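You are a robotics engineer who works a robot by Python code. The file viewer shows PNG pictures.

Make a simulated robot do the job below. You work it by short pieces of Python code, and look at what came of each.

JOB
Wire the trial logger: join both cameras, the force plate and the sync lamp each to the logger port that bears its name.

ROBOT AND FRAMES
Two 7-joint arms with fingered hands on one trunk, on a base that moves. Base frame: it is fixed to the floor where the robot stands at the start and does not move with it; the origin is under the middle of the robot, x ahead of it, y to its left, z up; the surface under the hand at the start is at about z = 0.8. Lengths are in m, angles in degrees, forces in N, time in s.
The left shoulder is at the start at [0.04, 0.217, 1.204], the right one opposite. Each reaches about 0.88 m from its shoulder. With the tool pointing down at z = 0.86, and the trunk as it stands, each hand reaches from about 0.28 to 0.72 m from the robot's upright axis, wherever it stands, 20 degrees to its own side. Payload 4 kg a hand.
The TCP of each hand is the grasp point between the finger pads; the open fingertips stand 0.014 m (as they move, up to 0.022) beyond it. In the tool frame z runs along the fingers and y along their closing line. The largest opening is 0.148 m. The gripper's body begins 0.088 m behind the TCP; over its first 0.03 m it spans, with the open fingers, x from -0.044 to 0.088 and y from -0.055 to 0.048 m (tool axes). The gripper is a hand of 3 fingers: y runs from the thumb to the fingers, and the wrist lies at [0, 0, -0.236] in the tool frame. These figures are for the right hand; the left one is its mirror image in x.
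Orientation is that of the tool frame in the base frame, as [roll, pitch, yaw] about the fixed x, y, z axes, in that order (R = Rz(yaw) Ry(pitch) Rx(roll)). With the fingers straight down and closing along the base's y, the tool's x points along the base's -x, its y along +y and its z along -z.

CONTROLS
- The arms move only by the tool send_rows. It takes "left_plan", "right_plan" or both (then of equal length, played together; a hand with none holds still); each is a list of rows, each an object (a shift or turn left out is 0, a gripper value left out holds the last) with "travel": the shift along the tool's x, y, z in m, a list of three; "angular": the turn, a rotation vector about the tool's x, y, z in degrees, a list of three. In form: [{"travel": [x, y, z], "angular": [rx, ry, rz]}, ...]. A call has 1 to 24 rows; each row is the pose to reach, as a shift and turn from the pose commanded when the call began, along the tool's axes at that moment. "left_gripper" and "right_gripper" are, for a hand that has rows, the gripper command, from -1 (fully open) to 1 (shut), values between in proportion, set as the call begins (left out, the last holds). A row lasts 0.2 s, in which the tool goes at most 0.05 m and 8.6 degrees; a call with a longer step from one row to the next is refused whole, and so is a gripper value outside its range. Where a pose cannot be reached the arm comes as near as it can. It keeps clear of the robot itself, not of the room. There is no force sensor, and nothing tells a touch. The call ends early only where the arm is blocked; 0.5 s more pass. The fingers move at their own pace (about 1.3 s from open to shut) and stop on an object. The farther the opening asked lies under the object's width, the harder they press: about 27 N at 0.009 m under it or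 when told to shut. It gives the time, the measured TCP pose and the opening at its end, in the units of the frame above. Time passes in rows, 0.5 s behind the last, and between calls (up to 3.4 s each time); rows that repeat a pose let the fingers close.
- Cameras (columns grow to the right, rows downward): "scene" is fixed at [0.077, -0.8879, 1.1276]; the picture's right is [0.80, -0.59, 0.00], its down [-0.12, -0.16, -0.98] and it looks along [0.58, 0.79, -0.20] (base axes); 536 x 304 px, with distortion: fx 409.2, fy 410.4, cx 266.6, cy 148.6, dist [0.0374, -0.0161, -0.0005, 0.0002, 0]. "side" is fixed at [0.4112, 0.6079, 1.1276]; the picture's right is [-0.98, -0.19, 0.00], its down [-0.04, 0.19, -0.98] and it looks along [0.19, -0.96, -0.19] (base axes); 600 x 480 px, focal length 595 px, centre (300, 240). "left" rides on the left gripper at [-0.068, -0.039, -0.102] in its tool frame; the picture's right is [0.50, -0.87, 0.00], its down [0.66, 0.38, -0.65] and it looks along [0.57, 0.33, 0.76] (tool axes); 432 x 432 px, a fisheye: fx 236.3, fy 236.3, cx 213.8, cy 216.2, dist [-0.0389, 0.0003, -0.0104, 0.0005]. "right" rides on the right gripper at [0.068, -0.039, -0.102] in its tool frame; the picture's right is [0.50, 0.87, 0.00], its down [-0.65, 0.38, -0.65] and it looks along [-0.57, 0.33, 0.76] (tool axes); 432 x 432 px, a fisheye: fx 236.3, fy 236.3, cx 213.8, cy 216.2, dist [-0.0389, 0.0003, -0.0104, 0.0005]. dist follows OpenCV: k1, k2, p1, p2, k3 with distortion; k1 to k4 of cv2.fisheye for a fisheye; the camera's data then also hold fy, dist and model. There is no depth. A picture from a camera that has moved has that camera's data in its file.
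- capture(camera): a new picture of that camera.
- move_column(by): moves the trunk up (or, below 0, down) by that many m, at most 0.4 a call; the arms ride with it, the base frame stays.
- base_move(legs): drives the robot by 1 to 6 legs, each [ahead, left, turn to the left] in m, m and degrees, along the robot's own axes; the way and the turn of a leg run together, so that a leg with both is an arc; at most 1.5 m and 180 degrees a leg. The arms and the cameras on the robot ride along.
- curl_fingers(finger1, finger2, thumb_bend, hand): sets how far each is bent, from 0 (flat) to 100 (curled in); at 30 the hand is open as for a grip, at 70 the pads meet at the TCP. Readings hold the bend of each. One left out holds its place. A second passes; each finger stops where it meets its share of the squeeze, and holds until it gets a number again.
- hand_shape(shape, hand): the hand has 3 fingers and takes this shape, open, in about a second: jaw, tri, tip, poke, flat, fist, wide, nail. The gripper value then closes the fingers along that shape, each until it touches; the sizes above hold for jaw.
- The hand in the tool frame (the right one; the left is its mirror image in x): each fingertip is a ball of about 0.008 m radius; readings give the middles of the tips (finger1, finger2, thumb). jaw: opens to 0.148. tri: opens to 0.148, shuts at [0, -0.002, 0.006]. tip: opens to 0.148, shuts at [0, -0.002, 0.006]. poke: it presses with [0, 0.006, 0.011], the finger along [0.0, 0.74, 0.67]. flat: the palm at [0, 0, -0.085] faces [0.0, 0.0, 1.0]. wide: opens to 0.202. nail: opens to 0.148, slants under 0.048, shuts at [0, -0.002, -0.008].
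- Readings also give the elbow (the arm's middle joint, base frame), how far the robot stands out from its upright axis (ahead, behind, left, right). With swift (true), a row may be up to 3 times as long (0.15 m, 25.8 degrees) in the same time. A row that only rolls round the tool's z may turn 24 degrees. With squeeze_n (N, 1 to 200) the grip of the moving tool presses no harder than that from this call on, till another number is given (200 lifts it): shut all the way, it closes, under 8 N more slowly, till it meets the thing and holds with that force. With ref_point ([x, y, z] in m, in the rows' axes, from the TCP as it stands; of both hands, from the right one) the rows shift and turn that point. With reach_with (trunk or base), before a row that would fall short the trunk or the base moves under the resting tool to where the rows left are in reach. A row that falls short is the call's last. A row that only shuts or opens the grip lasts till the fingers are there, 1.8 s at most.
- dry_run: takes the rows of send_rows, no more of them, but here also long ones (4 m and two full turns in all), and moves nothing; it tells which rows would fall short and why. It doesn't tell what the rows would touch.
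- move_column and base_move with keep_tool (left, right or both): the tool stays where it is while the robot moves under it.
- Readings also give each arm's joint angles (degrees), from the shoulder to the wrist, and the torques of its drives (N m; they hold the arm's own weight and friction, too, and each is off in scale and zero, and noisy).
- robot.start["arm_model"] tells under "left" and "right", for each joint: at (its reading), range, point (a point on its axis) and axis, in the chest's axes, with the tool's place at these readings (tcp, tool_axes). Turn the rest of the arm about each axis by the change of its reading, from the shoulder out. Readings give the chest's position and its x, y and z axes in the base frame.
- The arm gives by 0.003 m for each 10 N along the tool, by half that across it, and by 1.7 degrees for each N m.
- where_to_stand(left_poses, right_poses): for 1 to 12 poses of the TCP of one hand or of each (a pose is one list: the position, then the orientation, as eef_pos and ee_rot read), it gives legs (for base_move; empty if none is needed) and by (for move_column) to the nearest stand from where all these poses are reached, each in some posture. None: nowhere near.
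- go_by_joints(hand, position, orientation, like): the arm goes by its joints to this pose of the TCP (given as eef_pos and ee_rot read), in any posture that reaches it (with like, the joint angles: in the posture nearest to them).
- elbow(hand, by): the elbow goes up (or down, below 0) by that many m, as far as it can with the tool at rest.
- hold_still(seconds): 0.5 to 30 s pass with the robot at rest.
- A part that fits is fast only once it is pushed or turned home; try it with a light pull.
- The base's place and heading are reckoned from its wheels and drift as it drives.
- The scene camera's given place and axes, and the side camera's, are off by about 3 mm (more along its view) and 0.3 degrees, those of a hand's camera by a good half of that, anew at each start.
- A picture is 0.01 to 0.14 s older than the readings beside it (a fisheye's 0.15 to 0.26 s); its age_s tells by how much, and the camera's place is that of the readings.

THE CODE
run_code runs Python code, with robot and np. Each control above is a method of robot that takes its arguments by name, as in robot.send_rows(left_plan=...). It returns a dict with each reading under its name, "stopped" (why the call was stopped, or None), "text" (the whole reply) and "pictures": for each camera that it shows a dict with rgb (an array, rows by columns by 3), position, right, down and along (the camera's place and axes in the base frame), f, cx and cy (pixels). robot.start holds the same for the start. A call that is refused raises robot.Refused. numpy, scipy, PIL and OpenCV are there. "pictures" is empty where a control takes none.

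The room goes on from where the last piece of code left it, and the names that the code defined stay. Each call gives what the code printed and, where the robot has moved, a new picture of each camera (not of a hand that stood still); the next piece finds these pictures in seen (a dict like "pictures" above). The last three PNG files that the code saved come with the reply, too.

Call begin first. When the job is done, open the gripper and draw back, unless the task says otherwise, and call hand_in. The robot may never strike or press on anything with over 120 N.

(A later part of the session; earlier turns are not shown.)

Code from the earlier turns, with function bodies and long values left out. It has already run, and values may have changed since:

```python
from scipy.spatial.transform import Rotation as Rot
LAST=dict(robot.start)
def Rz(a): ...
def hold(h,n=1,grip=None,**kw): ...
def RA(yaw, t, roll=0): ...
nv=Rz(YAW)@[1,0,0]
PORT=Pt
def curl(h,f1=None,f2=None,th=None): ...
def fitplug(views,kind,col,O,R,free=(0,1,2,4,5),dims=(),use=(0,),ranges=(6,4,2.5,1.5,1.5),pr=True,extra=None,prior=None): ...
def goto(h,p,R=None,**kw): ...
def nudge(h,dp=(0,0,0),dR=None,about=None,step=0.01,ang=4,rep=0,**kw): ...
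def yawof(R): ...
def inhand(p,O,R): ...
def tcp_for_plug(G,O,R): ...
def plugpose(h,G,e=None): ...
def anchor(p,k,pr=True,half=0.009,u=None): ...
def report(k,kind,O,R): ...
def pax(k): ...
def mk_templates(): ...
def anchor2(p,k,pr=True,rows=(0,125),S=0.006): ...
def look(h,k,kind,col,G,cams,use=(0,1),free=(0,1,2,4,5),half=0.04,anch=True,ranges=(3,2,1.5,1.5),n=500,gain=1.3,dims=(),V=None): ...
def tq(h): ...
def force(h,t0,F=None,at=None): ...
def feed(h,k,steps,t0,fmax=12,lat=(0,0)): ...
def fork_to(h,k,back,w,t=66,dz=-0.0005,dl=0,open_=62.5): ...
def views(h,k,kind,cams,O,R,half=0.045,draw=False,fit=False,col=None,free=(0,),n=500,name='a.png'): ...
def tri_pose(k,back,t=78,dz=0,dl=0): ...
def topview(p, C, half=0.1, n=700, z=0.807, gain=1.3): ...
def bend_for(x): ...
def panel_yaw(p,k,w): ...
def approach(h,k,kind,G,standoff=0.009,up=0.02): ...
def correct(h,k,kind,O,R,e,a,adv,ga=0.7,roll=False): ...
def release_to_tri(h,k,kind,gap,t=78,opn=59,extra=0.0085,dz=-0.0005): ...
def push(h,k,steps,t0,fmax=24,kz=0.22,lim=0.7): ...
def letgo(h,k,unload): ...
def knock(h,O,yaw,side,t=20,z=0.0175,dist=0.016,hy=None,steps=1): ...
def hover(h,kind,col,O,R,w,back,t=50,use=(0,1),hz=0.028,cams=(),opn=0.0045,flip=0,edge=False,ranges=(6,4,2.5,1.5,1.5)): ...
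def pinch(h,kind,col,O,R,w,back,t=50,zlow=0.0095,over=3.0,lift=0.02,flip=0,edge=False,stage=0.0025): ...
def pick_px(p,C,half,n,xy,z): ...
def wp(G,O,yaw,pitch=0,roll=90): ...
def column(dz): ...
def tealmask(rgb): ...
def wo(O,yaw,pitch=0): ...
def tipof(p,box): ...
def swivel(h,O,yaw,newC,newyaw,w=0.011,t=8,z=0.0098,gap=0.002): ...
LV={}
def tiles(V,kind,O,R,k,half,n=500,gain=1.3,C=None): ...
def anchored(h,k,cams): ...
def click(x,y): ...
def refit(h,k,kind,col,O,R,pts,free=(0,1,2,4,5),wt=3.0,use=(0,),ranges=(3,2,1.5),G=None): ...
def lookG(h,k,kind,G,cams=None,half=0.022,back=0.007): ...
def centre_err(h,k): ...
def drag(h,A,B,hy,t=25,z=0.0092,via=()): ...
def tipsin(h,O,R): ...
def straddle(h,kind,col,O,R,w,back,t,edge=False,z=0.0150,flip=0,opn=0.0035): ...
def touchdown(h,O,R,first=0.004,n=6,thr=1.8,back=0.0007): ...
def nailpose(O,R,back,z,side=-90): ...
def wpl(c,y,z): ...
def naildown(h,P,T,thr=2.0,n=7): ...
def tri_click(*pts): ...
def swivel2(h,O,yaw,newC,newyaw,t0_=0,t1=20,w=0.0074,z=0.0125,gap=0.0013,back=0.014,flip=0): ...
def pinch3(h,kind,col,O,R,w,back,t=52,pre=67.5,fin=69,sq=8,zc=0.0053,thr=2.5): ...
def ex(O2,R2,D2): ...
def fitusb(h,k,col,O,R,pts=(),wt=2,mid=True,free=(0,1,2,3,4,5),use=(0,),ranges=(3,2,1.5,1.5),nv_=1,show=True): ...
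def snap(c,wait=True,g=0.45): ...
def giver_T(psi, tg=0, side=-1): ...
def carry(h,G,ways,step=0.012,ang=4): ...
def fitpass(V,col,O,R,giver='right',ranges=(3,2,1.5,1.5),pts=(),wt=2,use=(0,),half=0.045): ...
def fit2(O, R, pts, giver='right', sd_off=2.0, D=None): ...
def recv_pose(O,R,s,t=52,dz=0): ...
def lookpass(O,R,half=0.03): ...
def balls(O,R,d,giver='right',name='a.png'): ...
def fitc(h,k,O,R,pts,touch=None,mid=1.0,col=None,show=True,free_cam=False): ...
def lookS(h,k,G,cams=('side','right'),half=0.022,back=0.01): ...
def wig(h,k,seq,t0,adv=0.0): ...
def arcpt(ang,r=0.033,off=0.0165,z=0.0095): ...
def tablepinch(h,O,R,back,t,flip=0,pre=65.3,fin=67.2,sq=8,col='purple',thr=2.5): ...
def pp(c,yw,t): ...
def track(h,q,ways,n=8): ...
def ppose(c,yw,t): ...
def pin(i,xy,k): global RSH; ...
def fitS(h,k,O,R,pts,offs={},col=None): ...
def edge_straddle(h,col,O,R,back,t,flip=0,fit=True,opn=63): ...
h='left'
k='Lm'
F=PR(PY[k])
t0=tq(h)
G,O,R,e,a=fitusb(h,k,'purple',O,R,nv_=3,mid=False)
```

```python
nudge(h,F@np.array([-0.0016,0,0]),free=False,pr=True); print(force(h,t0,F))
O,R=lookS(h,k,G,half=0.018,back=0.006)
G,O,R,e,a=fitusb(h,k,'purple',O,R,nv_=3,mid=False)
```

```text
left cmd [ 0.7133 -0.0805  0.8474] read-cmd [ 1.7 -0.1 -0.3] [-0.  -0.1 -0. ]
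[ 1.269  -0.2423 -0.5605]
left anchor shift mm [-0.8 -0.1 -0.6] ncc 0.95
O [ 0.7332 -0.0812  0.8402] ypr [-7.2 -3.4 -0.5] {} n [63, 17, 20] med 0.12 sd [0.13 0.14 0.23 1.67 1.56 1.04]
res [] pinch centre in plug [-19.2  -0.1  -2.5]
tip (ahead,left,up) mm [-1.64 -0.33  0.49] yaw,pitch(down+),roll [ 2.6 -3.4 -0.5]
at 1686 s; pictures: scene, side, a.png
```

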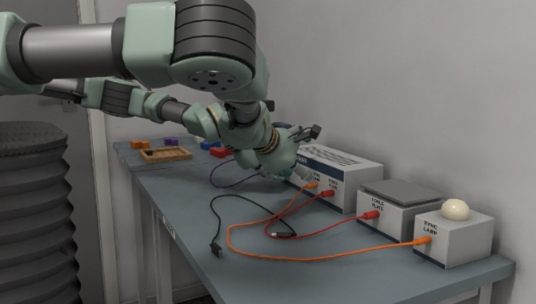

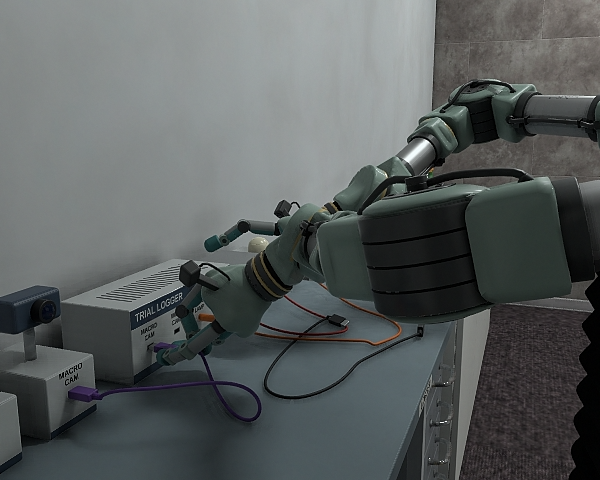

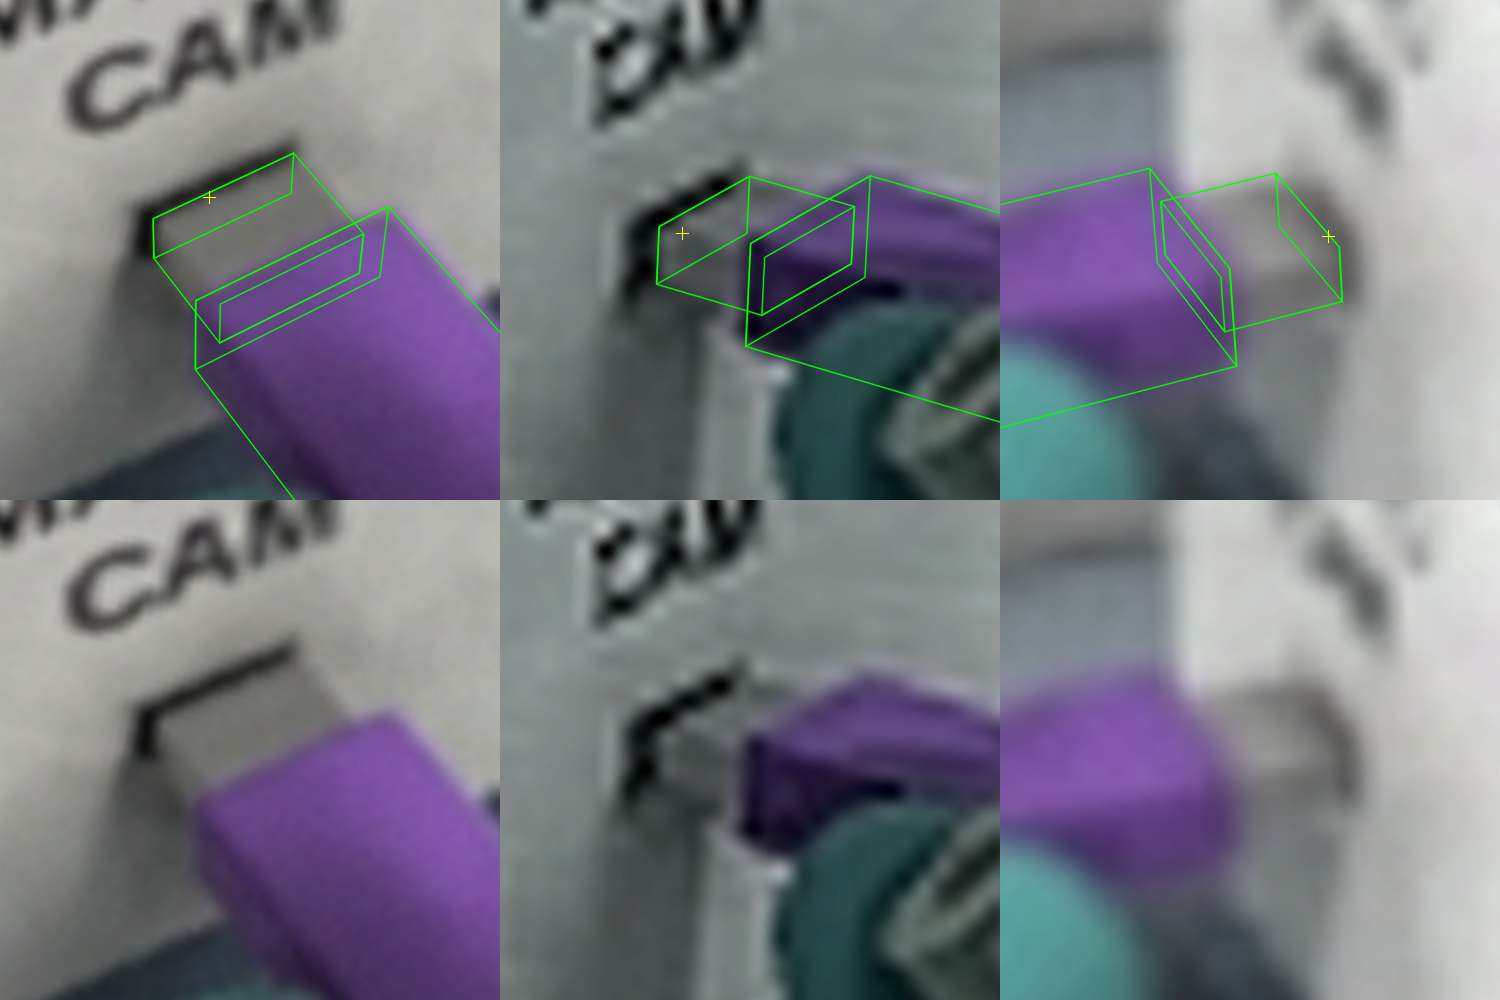

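```python
nudge(h,F@np.array([0.0008,0,0]),Rz(-2.0),about=PORT[k],free=False,pr=False)
feed(h,k,[1.2],t0,fmax=5)
O,R=lookS(h,k,G,half=0.018,back=0.006)
G,O,R,e,a=fitusb(h,k,'purple',O,R,nv_=3,mid=False)
```

```text
fed 1.2 F [-0.8  0.3 -0.6] read-cmd [ 0.5  0.6 -1.3] [64.0, 66.0, 100.0]
left anchor shift mm [-0.6  0.7 -1.1] ncc 0.95
O [ 0.7347 -0.0804  0.8392] ypr [-9.8 -1.9 -0.1] {} n [59, 17, 20] med 0.12 sd [0.13 0.14 0.23 1.75 1.69 1.36]
res [] pinch centre in plug [-18.8  -0.1  -2.7]
tip (ahead,left,up) mm [-0.2   0.32 -0.71] yaw,pitch(down+),roll [ 0.  -1.9 -0.1]
at 1687 s; pictures: scene, side, a.png
```

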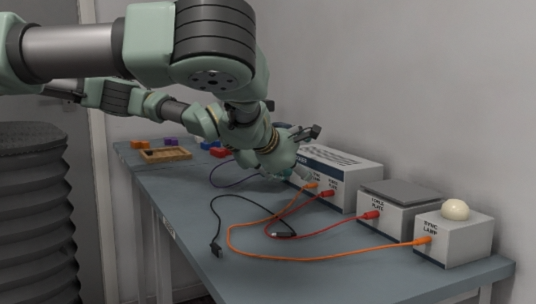

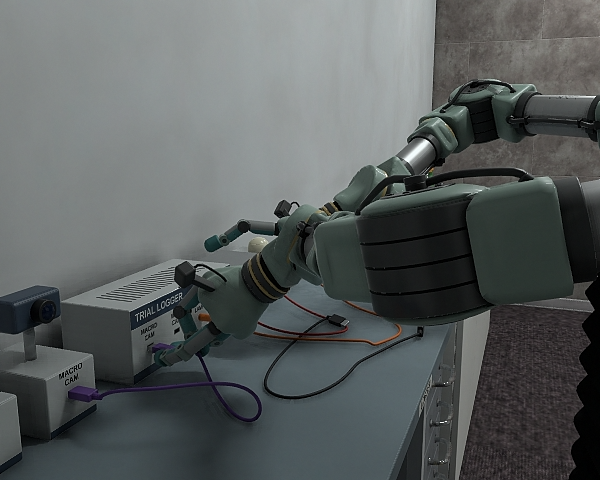

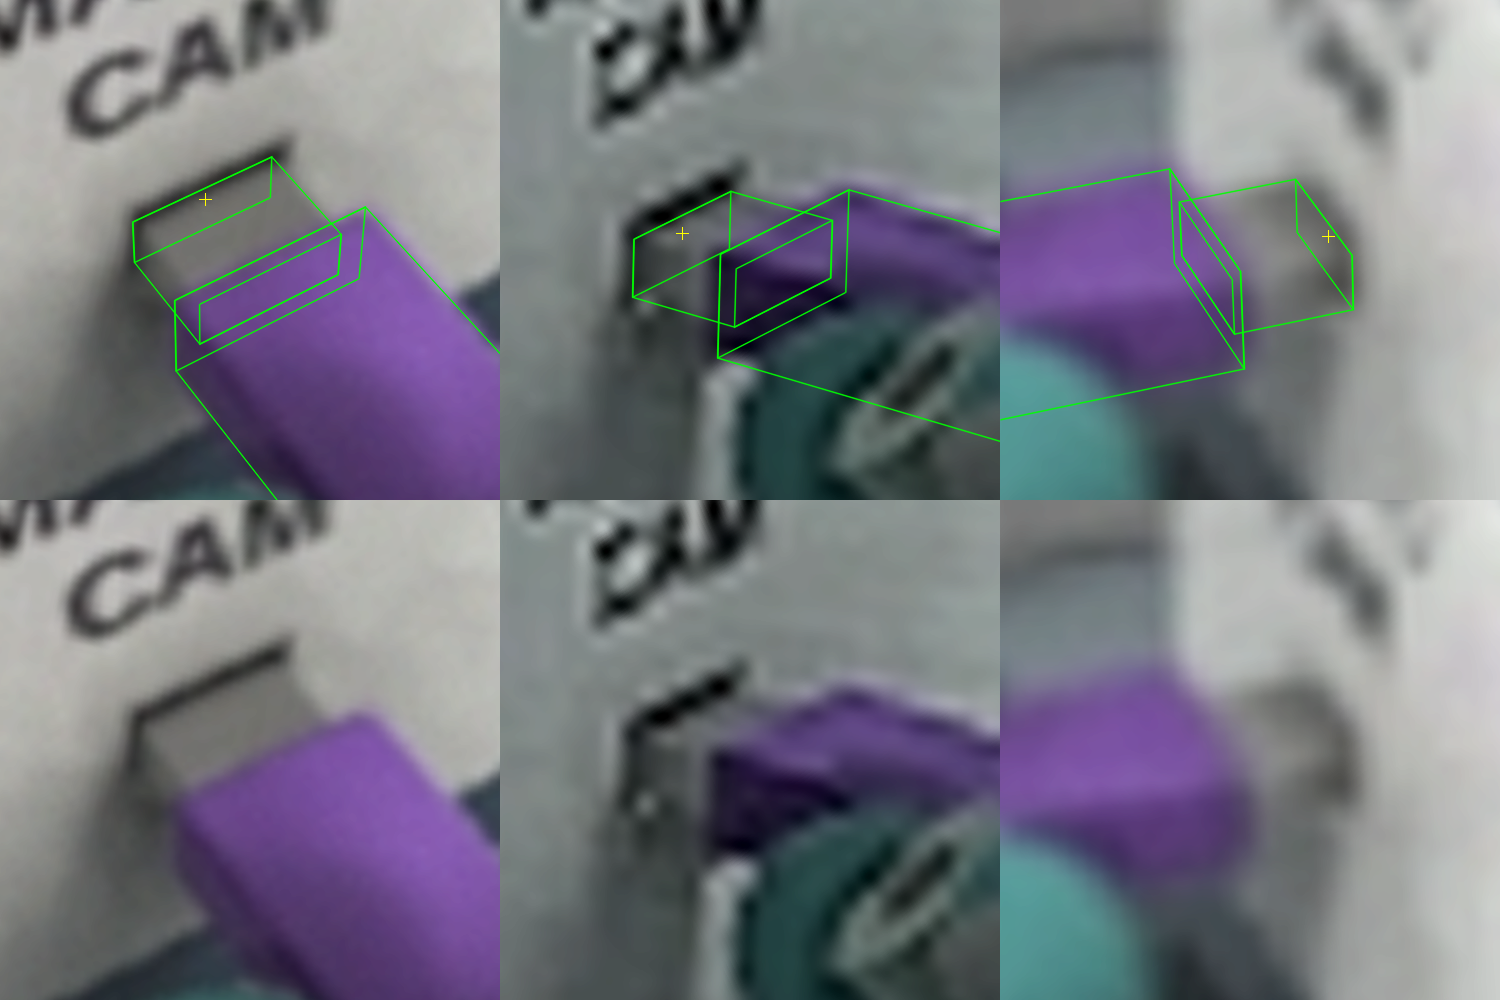

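```python
nudge(h,F@np.array([0,0,0.001]),free=False,pr=False)
feed(h,k,[1.0,1.0],t0,fmax=5)
O,R=lookS(h,k,G,half=0.018,back=0.006)
G,O,R,e,a=fitusb(h,k,'purple',O,R,nv_=3,mid=False)
```

```text
fed 1.0 F [-1.5  0.2 -1.5] read-cmd [-1.   1.1 -0.8] [64.0, 66.0, 100.0]
fed 2.0 F [-2.2 -0.3 -1.1] read-cmd [-1.6  1.3 -1.1] [64.0, 66.0, 100.0]
left anchor shift mm [-0.5  0.9 -1.1] ncc 0.95
O [ 0.7358 -0.0804  0.8396] ypr [-12.   -1.2  -1.4] {} n [55, 16, 18] med 0.09 sd [0.13 0.14 0.21 1.62 1.39 1.17]
res [] pinch centre in plug [-18.4  -0.6  -2.3]
tip (ahead,left,up) mm [ 0.83  0.21 -0.41] yaw,pitch(down+),roll [-2.2 -1.2 -1.4]
at 1690 s; pictures: scene, side, a.png
```

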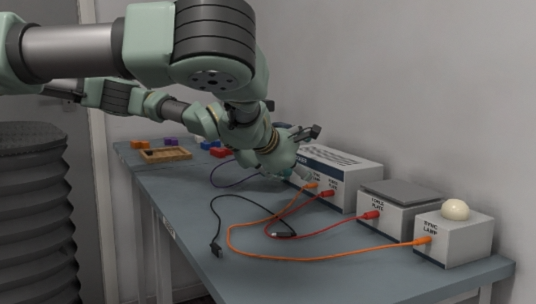

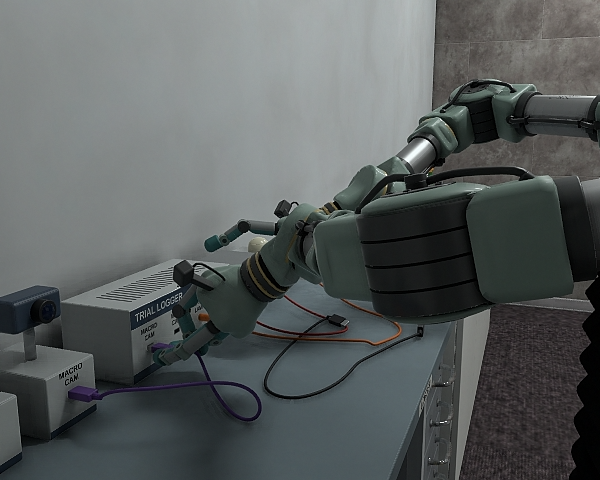

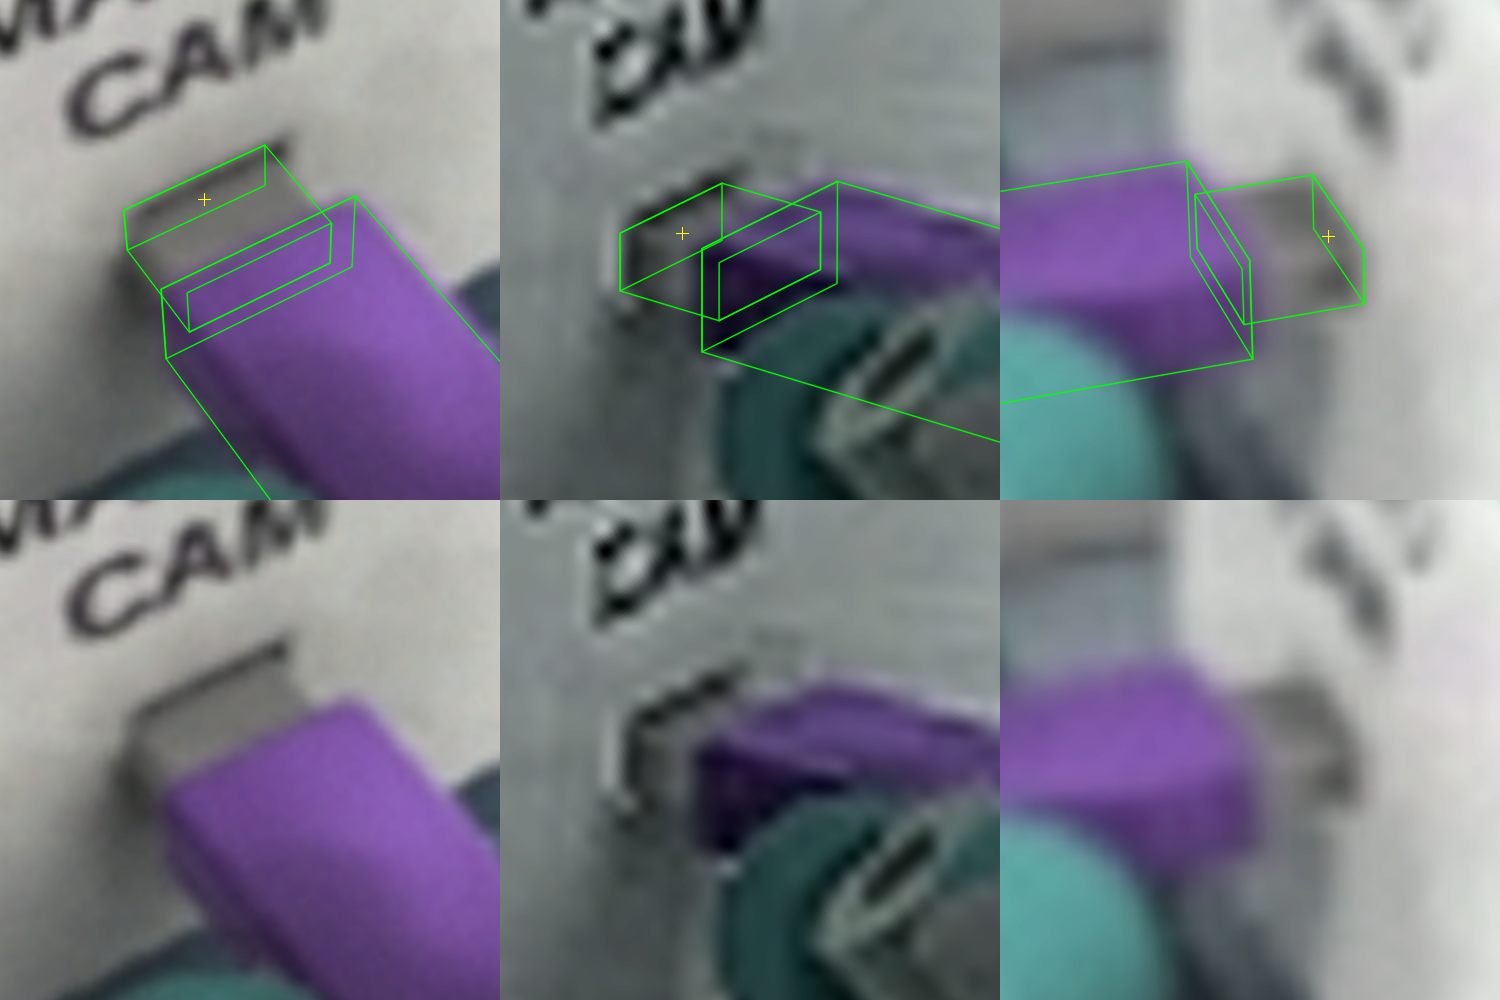

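```python
feed(h,k,[1.0],t0,fmax=6,lat=(-0.5,0.2))
wig(h,k,[(0,2.5)],t0,adv=0.8)
feed(h,k,[1.0],t0,fmax=6)
O,R=lookS(h,k,G,half=0.018,back=0.006)
G,O,R,e,a=fitusb(h,k,'purple',O,R,nv_=3,mid=False)
```

```text
fed 1.0 F [-2.8  0.2 -1.7] read-cmd [-0.6  0.6 -1. ] [64.0, 66.0, 100.0]
x 2.5 F [-3.  -0.7 -2.1] read-cmd [-1.6  0.8 -1.4] [64.0, 66.0, 100.0]
fed 1.0 F [-4.6  0.1 -1.8] read-cmd [-2.3  0.7 -1.2] [64.0, 66.0, 100.0]
left anchor shift mm [-1.1  0.6 -1.3] ncc 0.95
O [ 0.7367 -0.0811  0.8391] ypr [-10.9  -1.8  -1.5] {} n [59, 17, 18] med 0.11 sd [0.13 0.13 0.22 1.65 1.46 1.15]
res [] pinch centre in plug [-18.   -0.3  -1.8]
tip (ahead,left,up) mm [ 1.86 -0.24 -0.8 ] yaw,pitch(down+),roll [-1.1 -1.8 -1.5]
at 1692 s; pictures: scene, side, a.png
```

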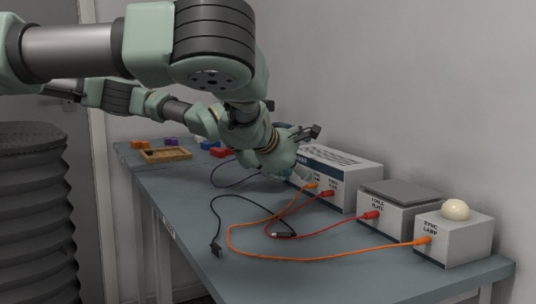

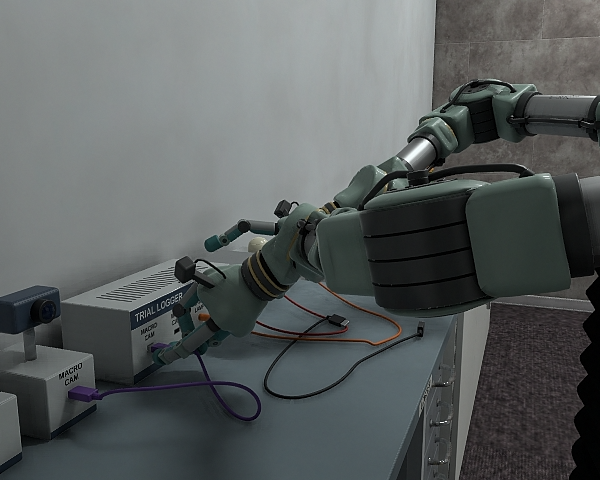

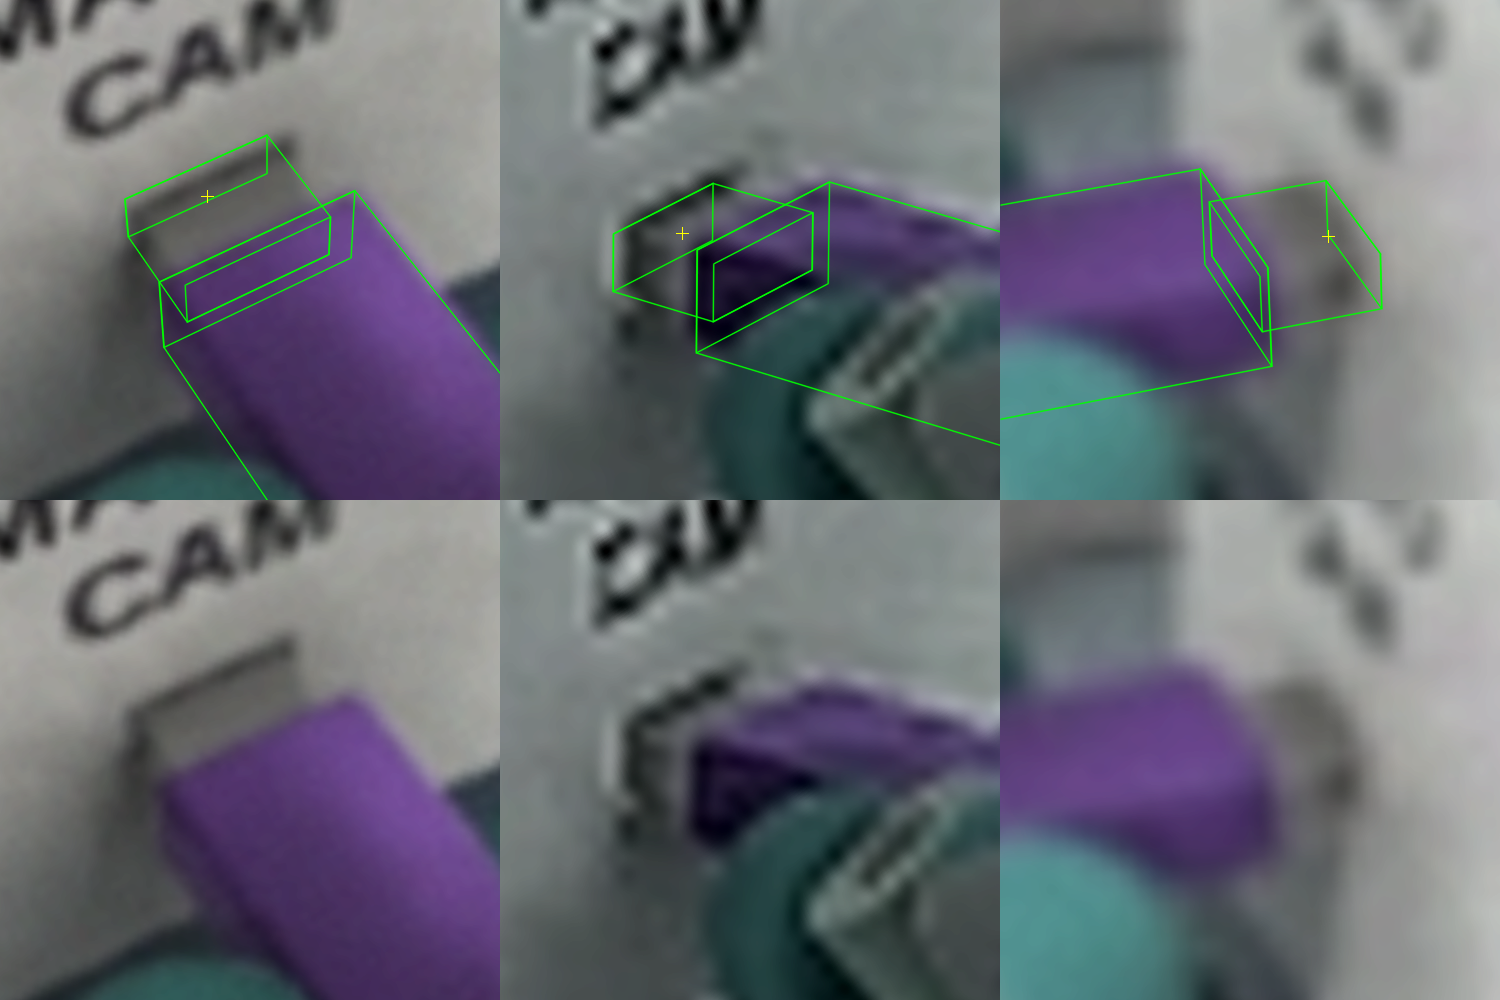

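```python
feed(h,k,[1.2],t0,fmax=9)
wig(h,k,[(2,2.0),(2,-2.0)],t0,adv=0.7)
feed(h,k,[1.0],t0,fmax=9)
O,R=lookS(h,k,G,half=0.018,back=0.006)
G,O,R,e,a=fitusb(h,k,'purple',O,R,nv_=3,mid=False)
```

```text
fed 1.2 F [-5.6  0.2 -2. ] read-cmd [-0.7 -0.2 -1.5] [64.0, 66.0, 100.0]
z 2.0 F [-3.  -0.9 -2.6] read-cmd [-2.6 -1.3 -1.5] [63.0, 66.0, 100.0]
z -2.0 F [-4.7 -0.2 -1.8] read-cmd [-2.2  0.7 -0.9] [63.0, 66.0, 100.0]
fed 1.0 F [-7.2  0.7 -1.4] read-cmd [-1.9  0.2 -0.8] [63.0, 66.0, 100.0]
left anchor shift mm [-2.3  0.2 -1.9] ncc 0.95
O [ 0.738  -0.0815  0.8388] ypr [-9.9 -4.2 -1.9] {} n [57, 16, 18] med 0.12 sd [0.12 0.14 0.3  1.69 1.96 1.05]
res [] pinch centre in plug [-17.   -0.3  -2.5]
tip (ahead,left,up) mm [ 3.2  -0.19 -0.72] yaw,pitch(down+),roll [-0.1 -4.2 -1.9]
at 1695 s; pictures: scene, side, a.png
```

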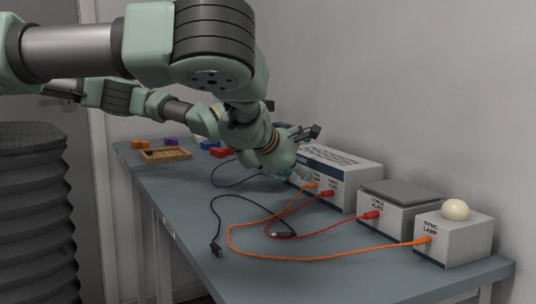

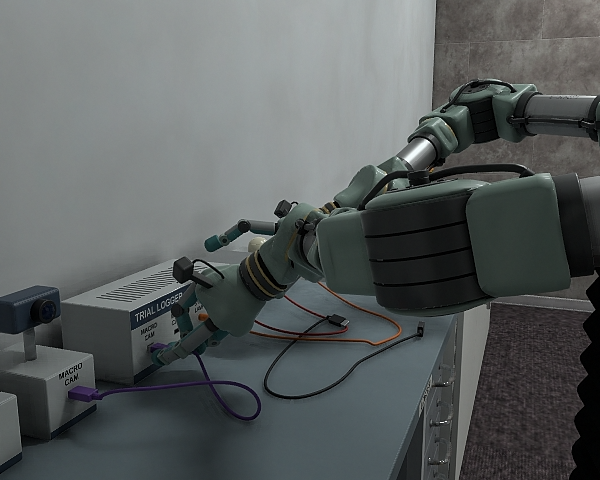

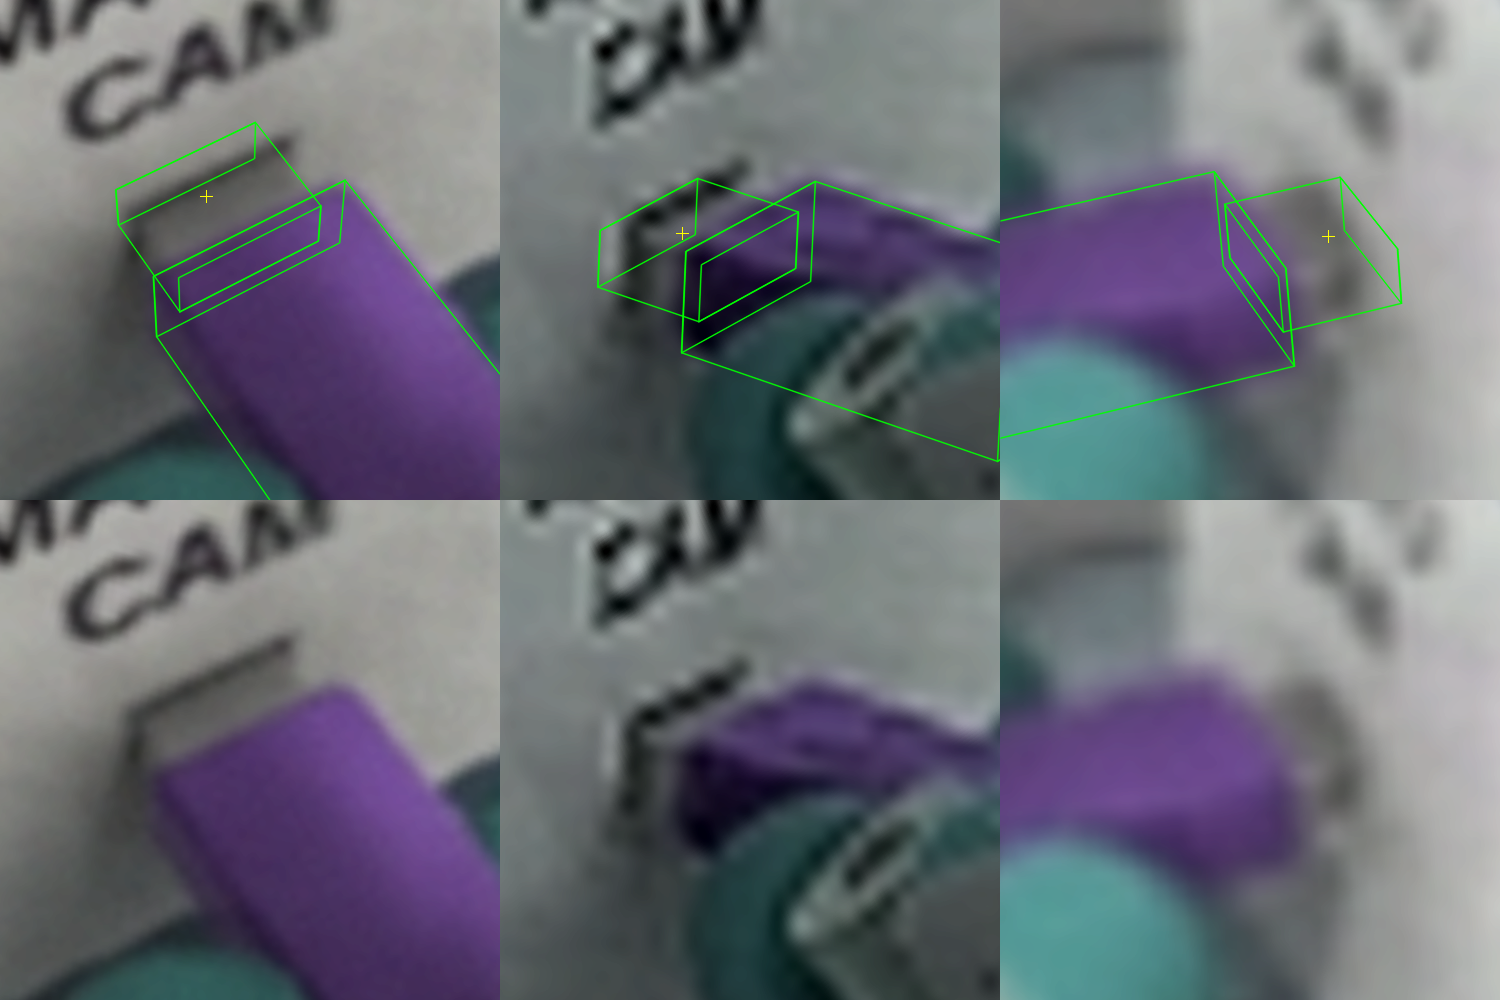

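```python
feed(h,k,[1.0,1.0],t0,fmax=9.5,lat=(0,0.15))
curl(h,64.5,64.5); curl(h,62,62)
O,R=lookS(h,k,G,half=0.025,back=0.012)
O,R,_=fitplug(LV['V'],'usb','purple',PORT[k]-nv*0.0055,F,free=(0,1,2,4,5),ranges=(4,2.5,1.5,1.5)); report(k,'usb',O,R)
tiles(LV['V'],'usb',O,R,k,0.025,C=LV['C'],gain=1.6)
```

```text
fed 1.0 F [-8.9 -0.2 -1.3] read-cmd [-2.6  0.4 -1.4] [63.0, 66.0, 100.0]
fed 2.0 F [-6.2 -0.1 -2.7] read-cmd [-2.3 -0.1 -1.2] [63.0, 66.0, 100.0]
bend [63.0, 64.0, 100.0] tips [[-0.0183, 0.0106, 0.006], [0.0174, 0.0095, 0.0061], [0.0002, 0.0292, -0.0387]] w 0.0371
bend [62.0, 62.0, 100.0] tips [[-0.0199, 0.0109, 0.0058], [0.0195, 0.011, 0.0057], [0.0002, 0.0292, -0.0387]] w 0.0374
left anchor shift mm [-0.3  0.4 -0.4] ncc 0.93
O [ 0.7386 -0.0812  0.839 ] ypr [-11.6  -3.3   0.1] {} n [73, 13, 20] med 0.17 sd [0.11 0.13 0.25 1.26 0.54]
tip (ahead,left,up) mm [ 3.73 -0.13 -0.66] yaw,pitch(down+),roll [-1.8 -3.3  0.1]
at 1699 s; pictures: scene, left, side, a.png
```

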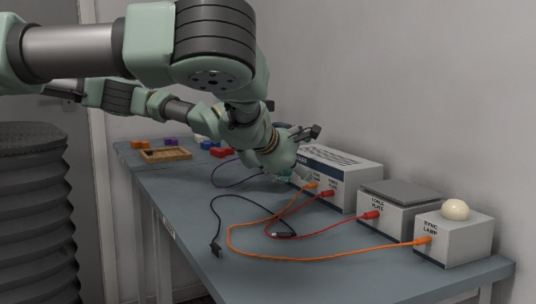

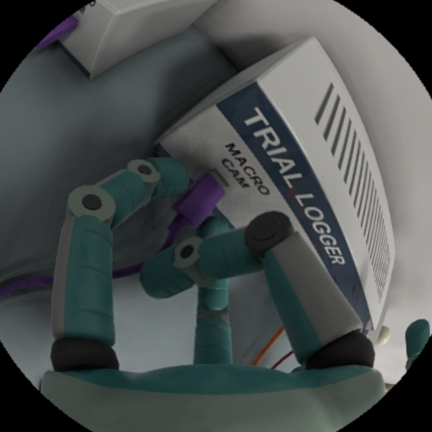

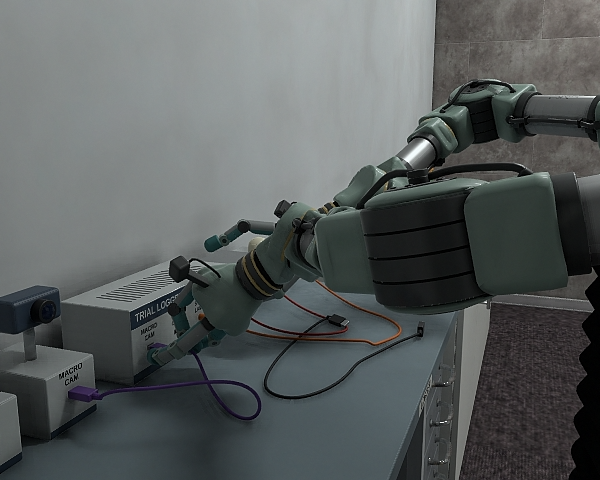

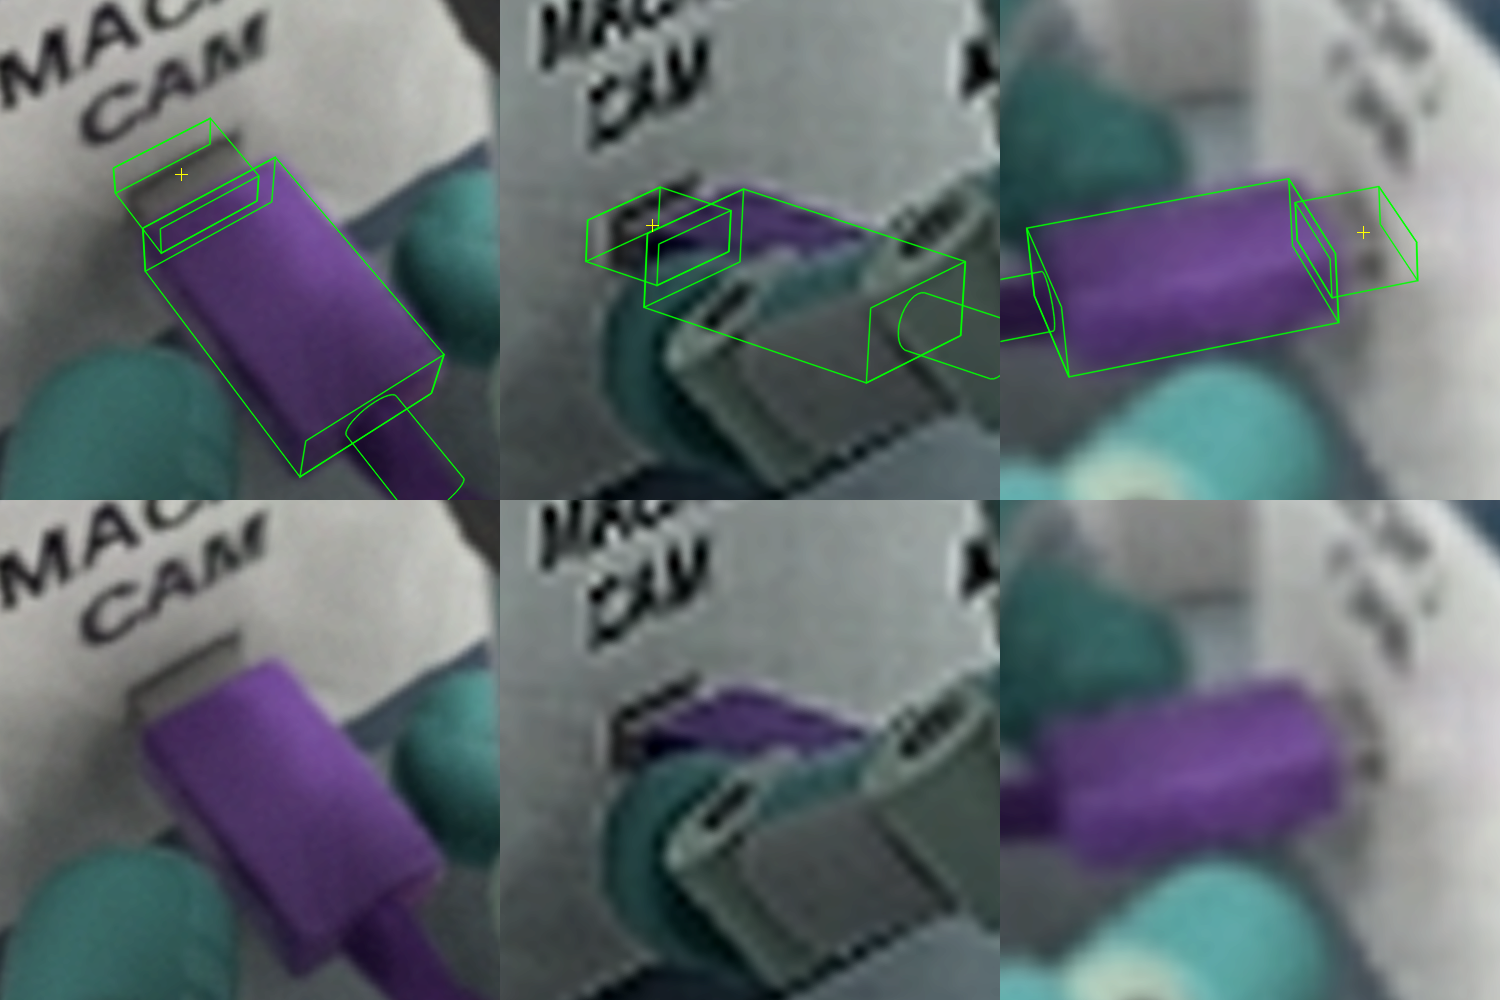

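```python
goto('right',[0.56,-0.30,0.97],RA(20,50))
hold(h,1,squeeze_n=200)
release_to_tri(h,k,'usb',0.0055,t=76,extra=0.0078,dz=0)
print(LAST['left_elbow'])
ec=centre_err(h,k)
Vv,_=views(h,k,'usb',[h,'side'],O,R,draw=True)
```

```text
right cmd [ 0.5599 -0.2994  0.9698] read-cmd [-0.8  4.1 -1.6] [-0.1 -0.3  0. ]
left cmd [ 0.7243 -0.0822  0.8488] read-cmd [ 1.   0.4 -0.8] [-0.1 -0.1  0.1]
bend [59.0, 59.0, 100.0] tips [[-0.024, 0.0136, 0.0053], [0.0249, 0.0139, 0.006], [0.0002, 0.0292, -0.0387]] w 0.0379
left cmd [ 0.7203 -0.0814  0.8606] read-cmd [-0.1  0.9 -1.4] [-0.1 -0.1  0.1]
left cmd [ 0.6986 -0.0776  0.8806] read-cmd [-0.5  0.5  0.5] [-0.2 -0.1  0.1]
bend [60.0, 60.0, 60.0] tips [[-0.0233, 0.0124, 0.0059], [0.0223, 0.0126, 0.0054], [0.0005, -0.0182, -0.0013]] w 0.025
left cmd [ 0.6979 -0.0742  0.8416] read-cmd [ 0.3  1.1 -0.4] [ 0.   0.2 -0.1]
[68.3, 5.0, -98.7, 77.2, 10.4, -75.5, -59.2]
[0.3778, 0.2198, 0.9828]
left anchor shift mm [-0.3 -0.4 -0.1] ncc 0.90
tripod centre [-41.    0.1  -0.2]
left anchor shift mm [-0.3 -0.5  0.1] ncc 0.89
at 1710 s; pictures: scene, right, left, side, a.png
```

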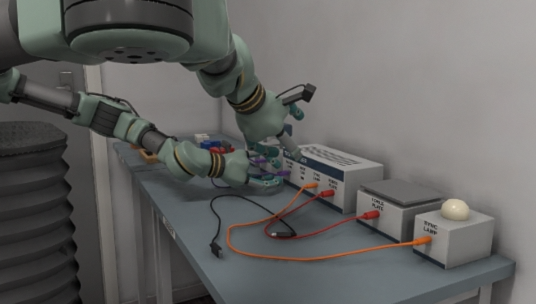

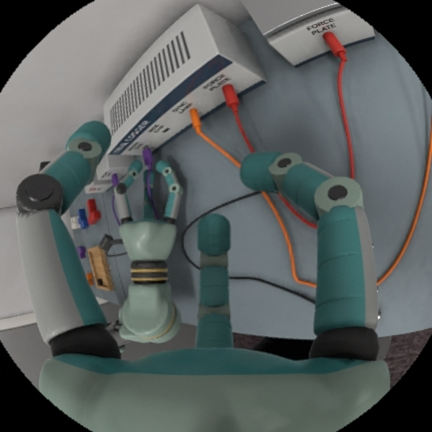

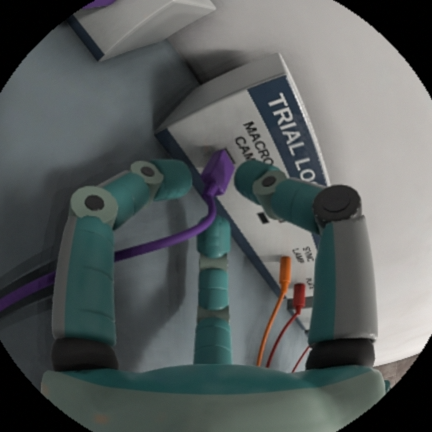

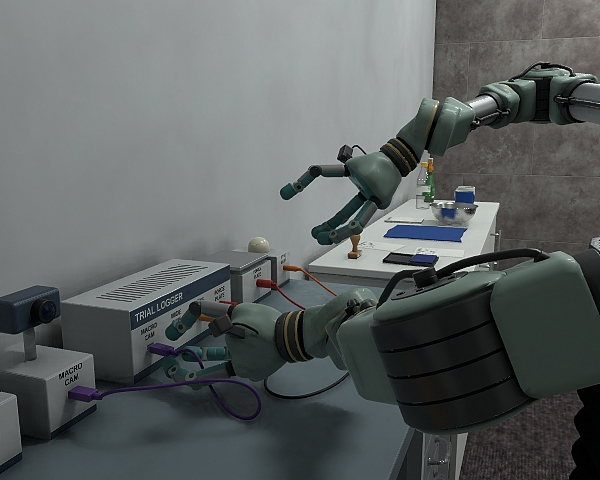

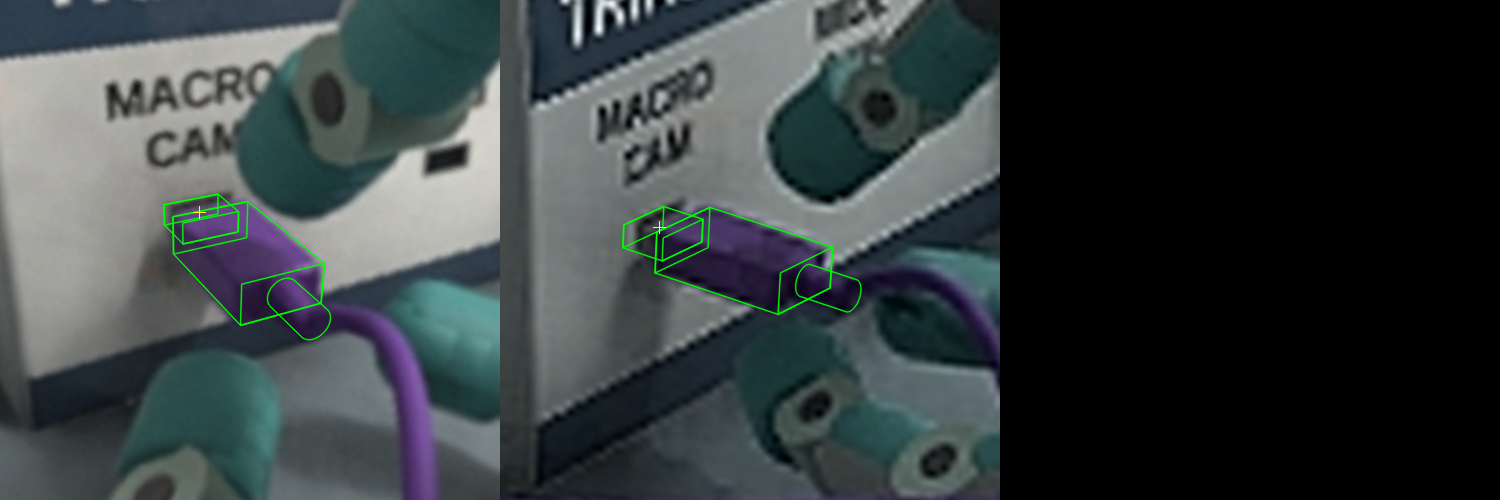

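```python
nudge(h,F@np.array([0.0008,0,-0.0005]),free=False,pr=False)
t0=tq(h); hold(h,3,grip=1.0); print(force(h,t0,F),LAST[h+'_bend'],LAST[h+'_fingertips'])
feed(h,k,[1.3]*5,t0,fmax=16)
Vv,_=views(h,k,'usb',[h,'side'],O,R,draw=False)
```

```text
[ 0.0432  0.6927 -0.2536] [71.0, 71.0, 70.0] [[-0.0064, 0.0004, 0.0052], [0.0059, 0.0003, 0.0049], [-0.0002, -0.0039, 0.0054]]
fed 1.3 F [-3.5  2.2  0.3] read-cmd [-1.   0.7 -2.6] [71.0, 71.0, 70.0]
fed 2.6 F [-2.5  1.7 -1.5] read-cmd [-2.3 -0.  -1.9] [71.0, 71.0, 70.0]
fed 3.9 F [-7.7  2.5 -0.8] read-cmd [-2.5 -1.  -2.9] [71.0, 71.0, 70.0]
fed 5.2 F [-9.5  2.3 -2. ] read-cmd [-3.4 -1.9 -4.1] [71.0, 71.0, 70.0]
fed 6.5 F [-11.1   1.9  -2.3] read-cmd [-4.2 -2.  -3.8] [71.0, 71.0, 70.0]
left anchor shift mm [-1.  -0.8 -1. ] ncc 0.96
at 1715 s; pictures: scene, left, side, a.png
```

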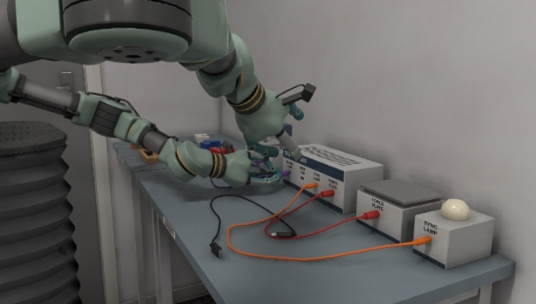

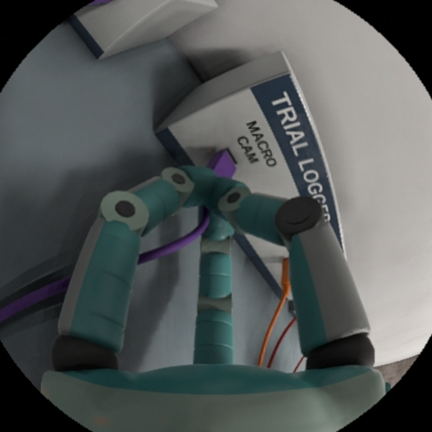

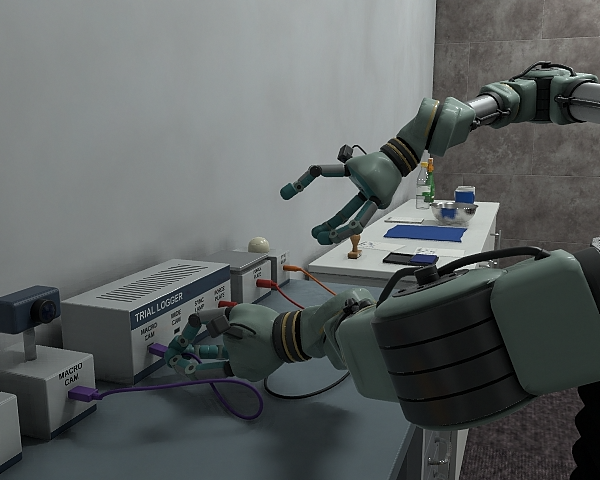

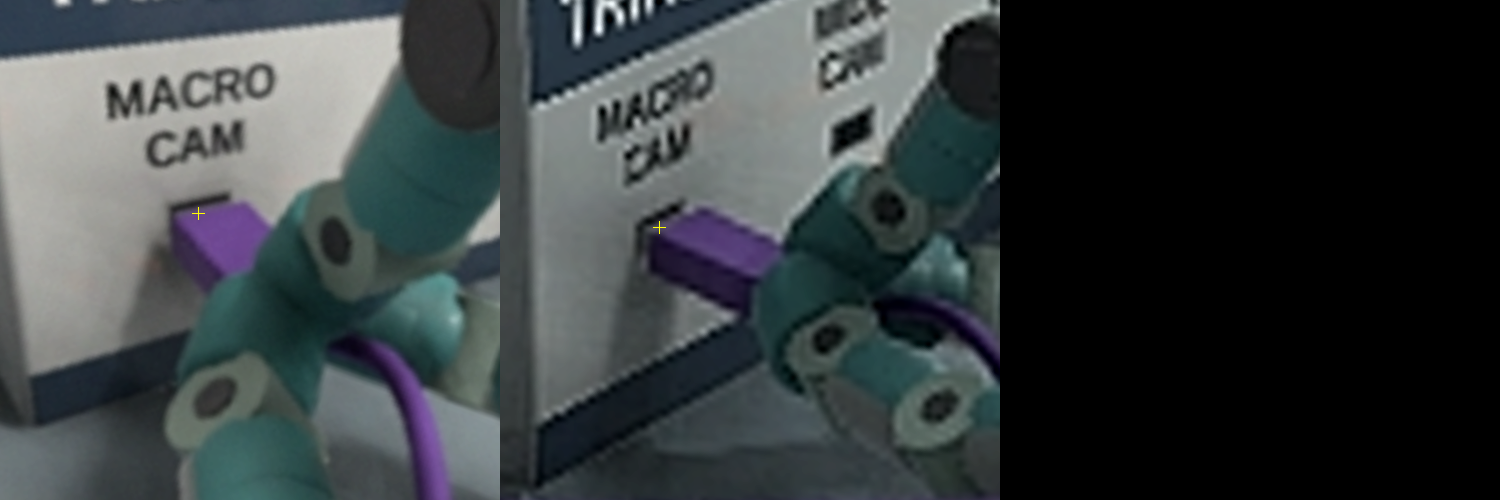

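```python
nudge(h,F@np.array([-0.0015,0.0008,0.0015]),free=False,step=0.002); print(force(h,t0,F))
nudge(h,F@np.array([0,0.0005,0.0015]),free=False,step=0.002); print(force(h,t0,F))
ec=centre_err(h,k)
Vv,O=views(h,k,'usb',[h,'side'],O,R,draw=True,half=0.035)
```

```text
left cmd [ 0.7037 -0.0744  0.8426] read-cmd [-2.  -1.6 -1.7] [ 0.1  0.5 -0.3]
[-5.906  -0.1809 -1.5288]
left cmd [ 0.7038 -0.0739  0.8441] read-cmd [-0.7 -3.1  0.9] [ 0.   0.1 -0.4]
[-5.0412 -1.5433  2.4543]
left anchor shift mm [-1.  -2.1  1.3] ncc 0.95
tripod centre [-35.7  -1.7   4. ]
left anchor shift mm [-0.7 -1.5  1. ] ncc 0.95
at 1717 s; pictures: scene, left, side, a.png
```

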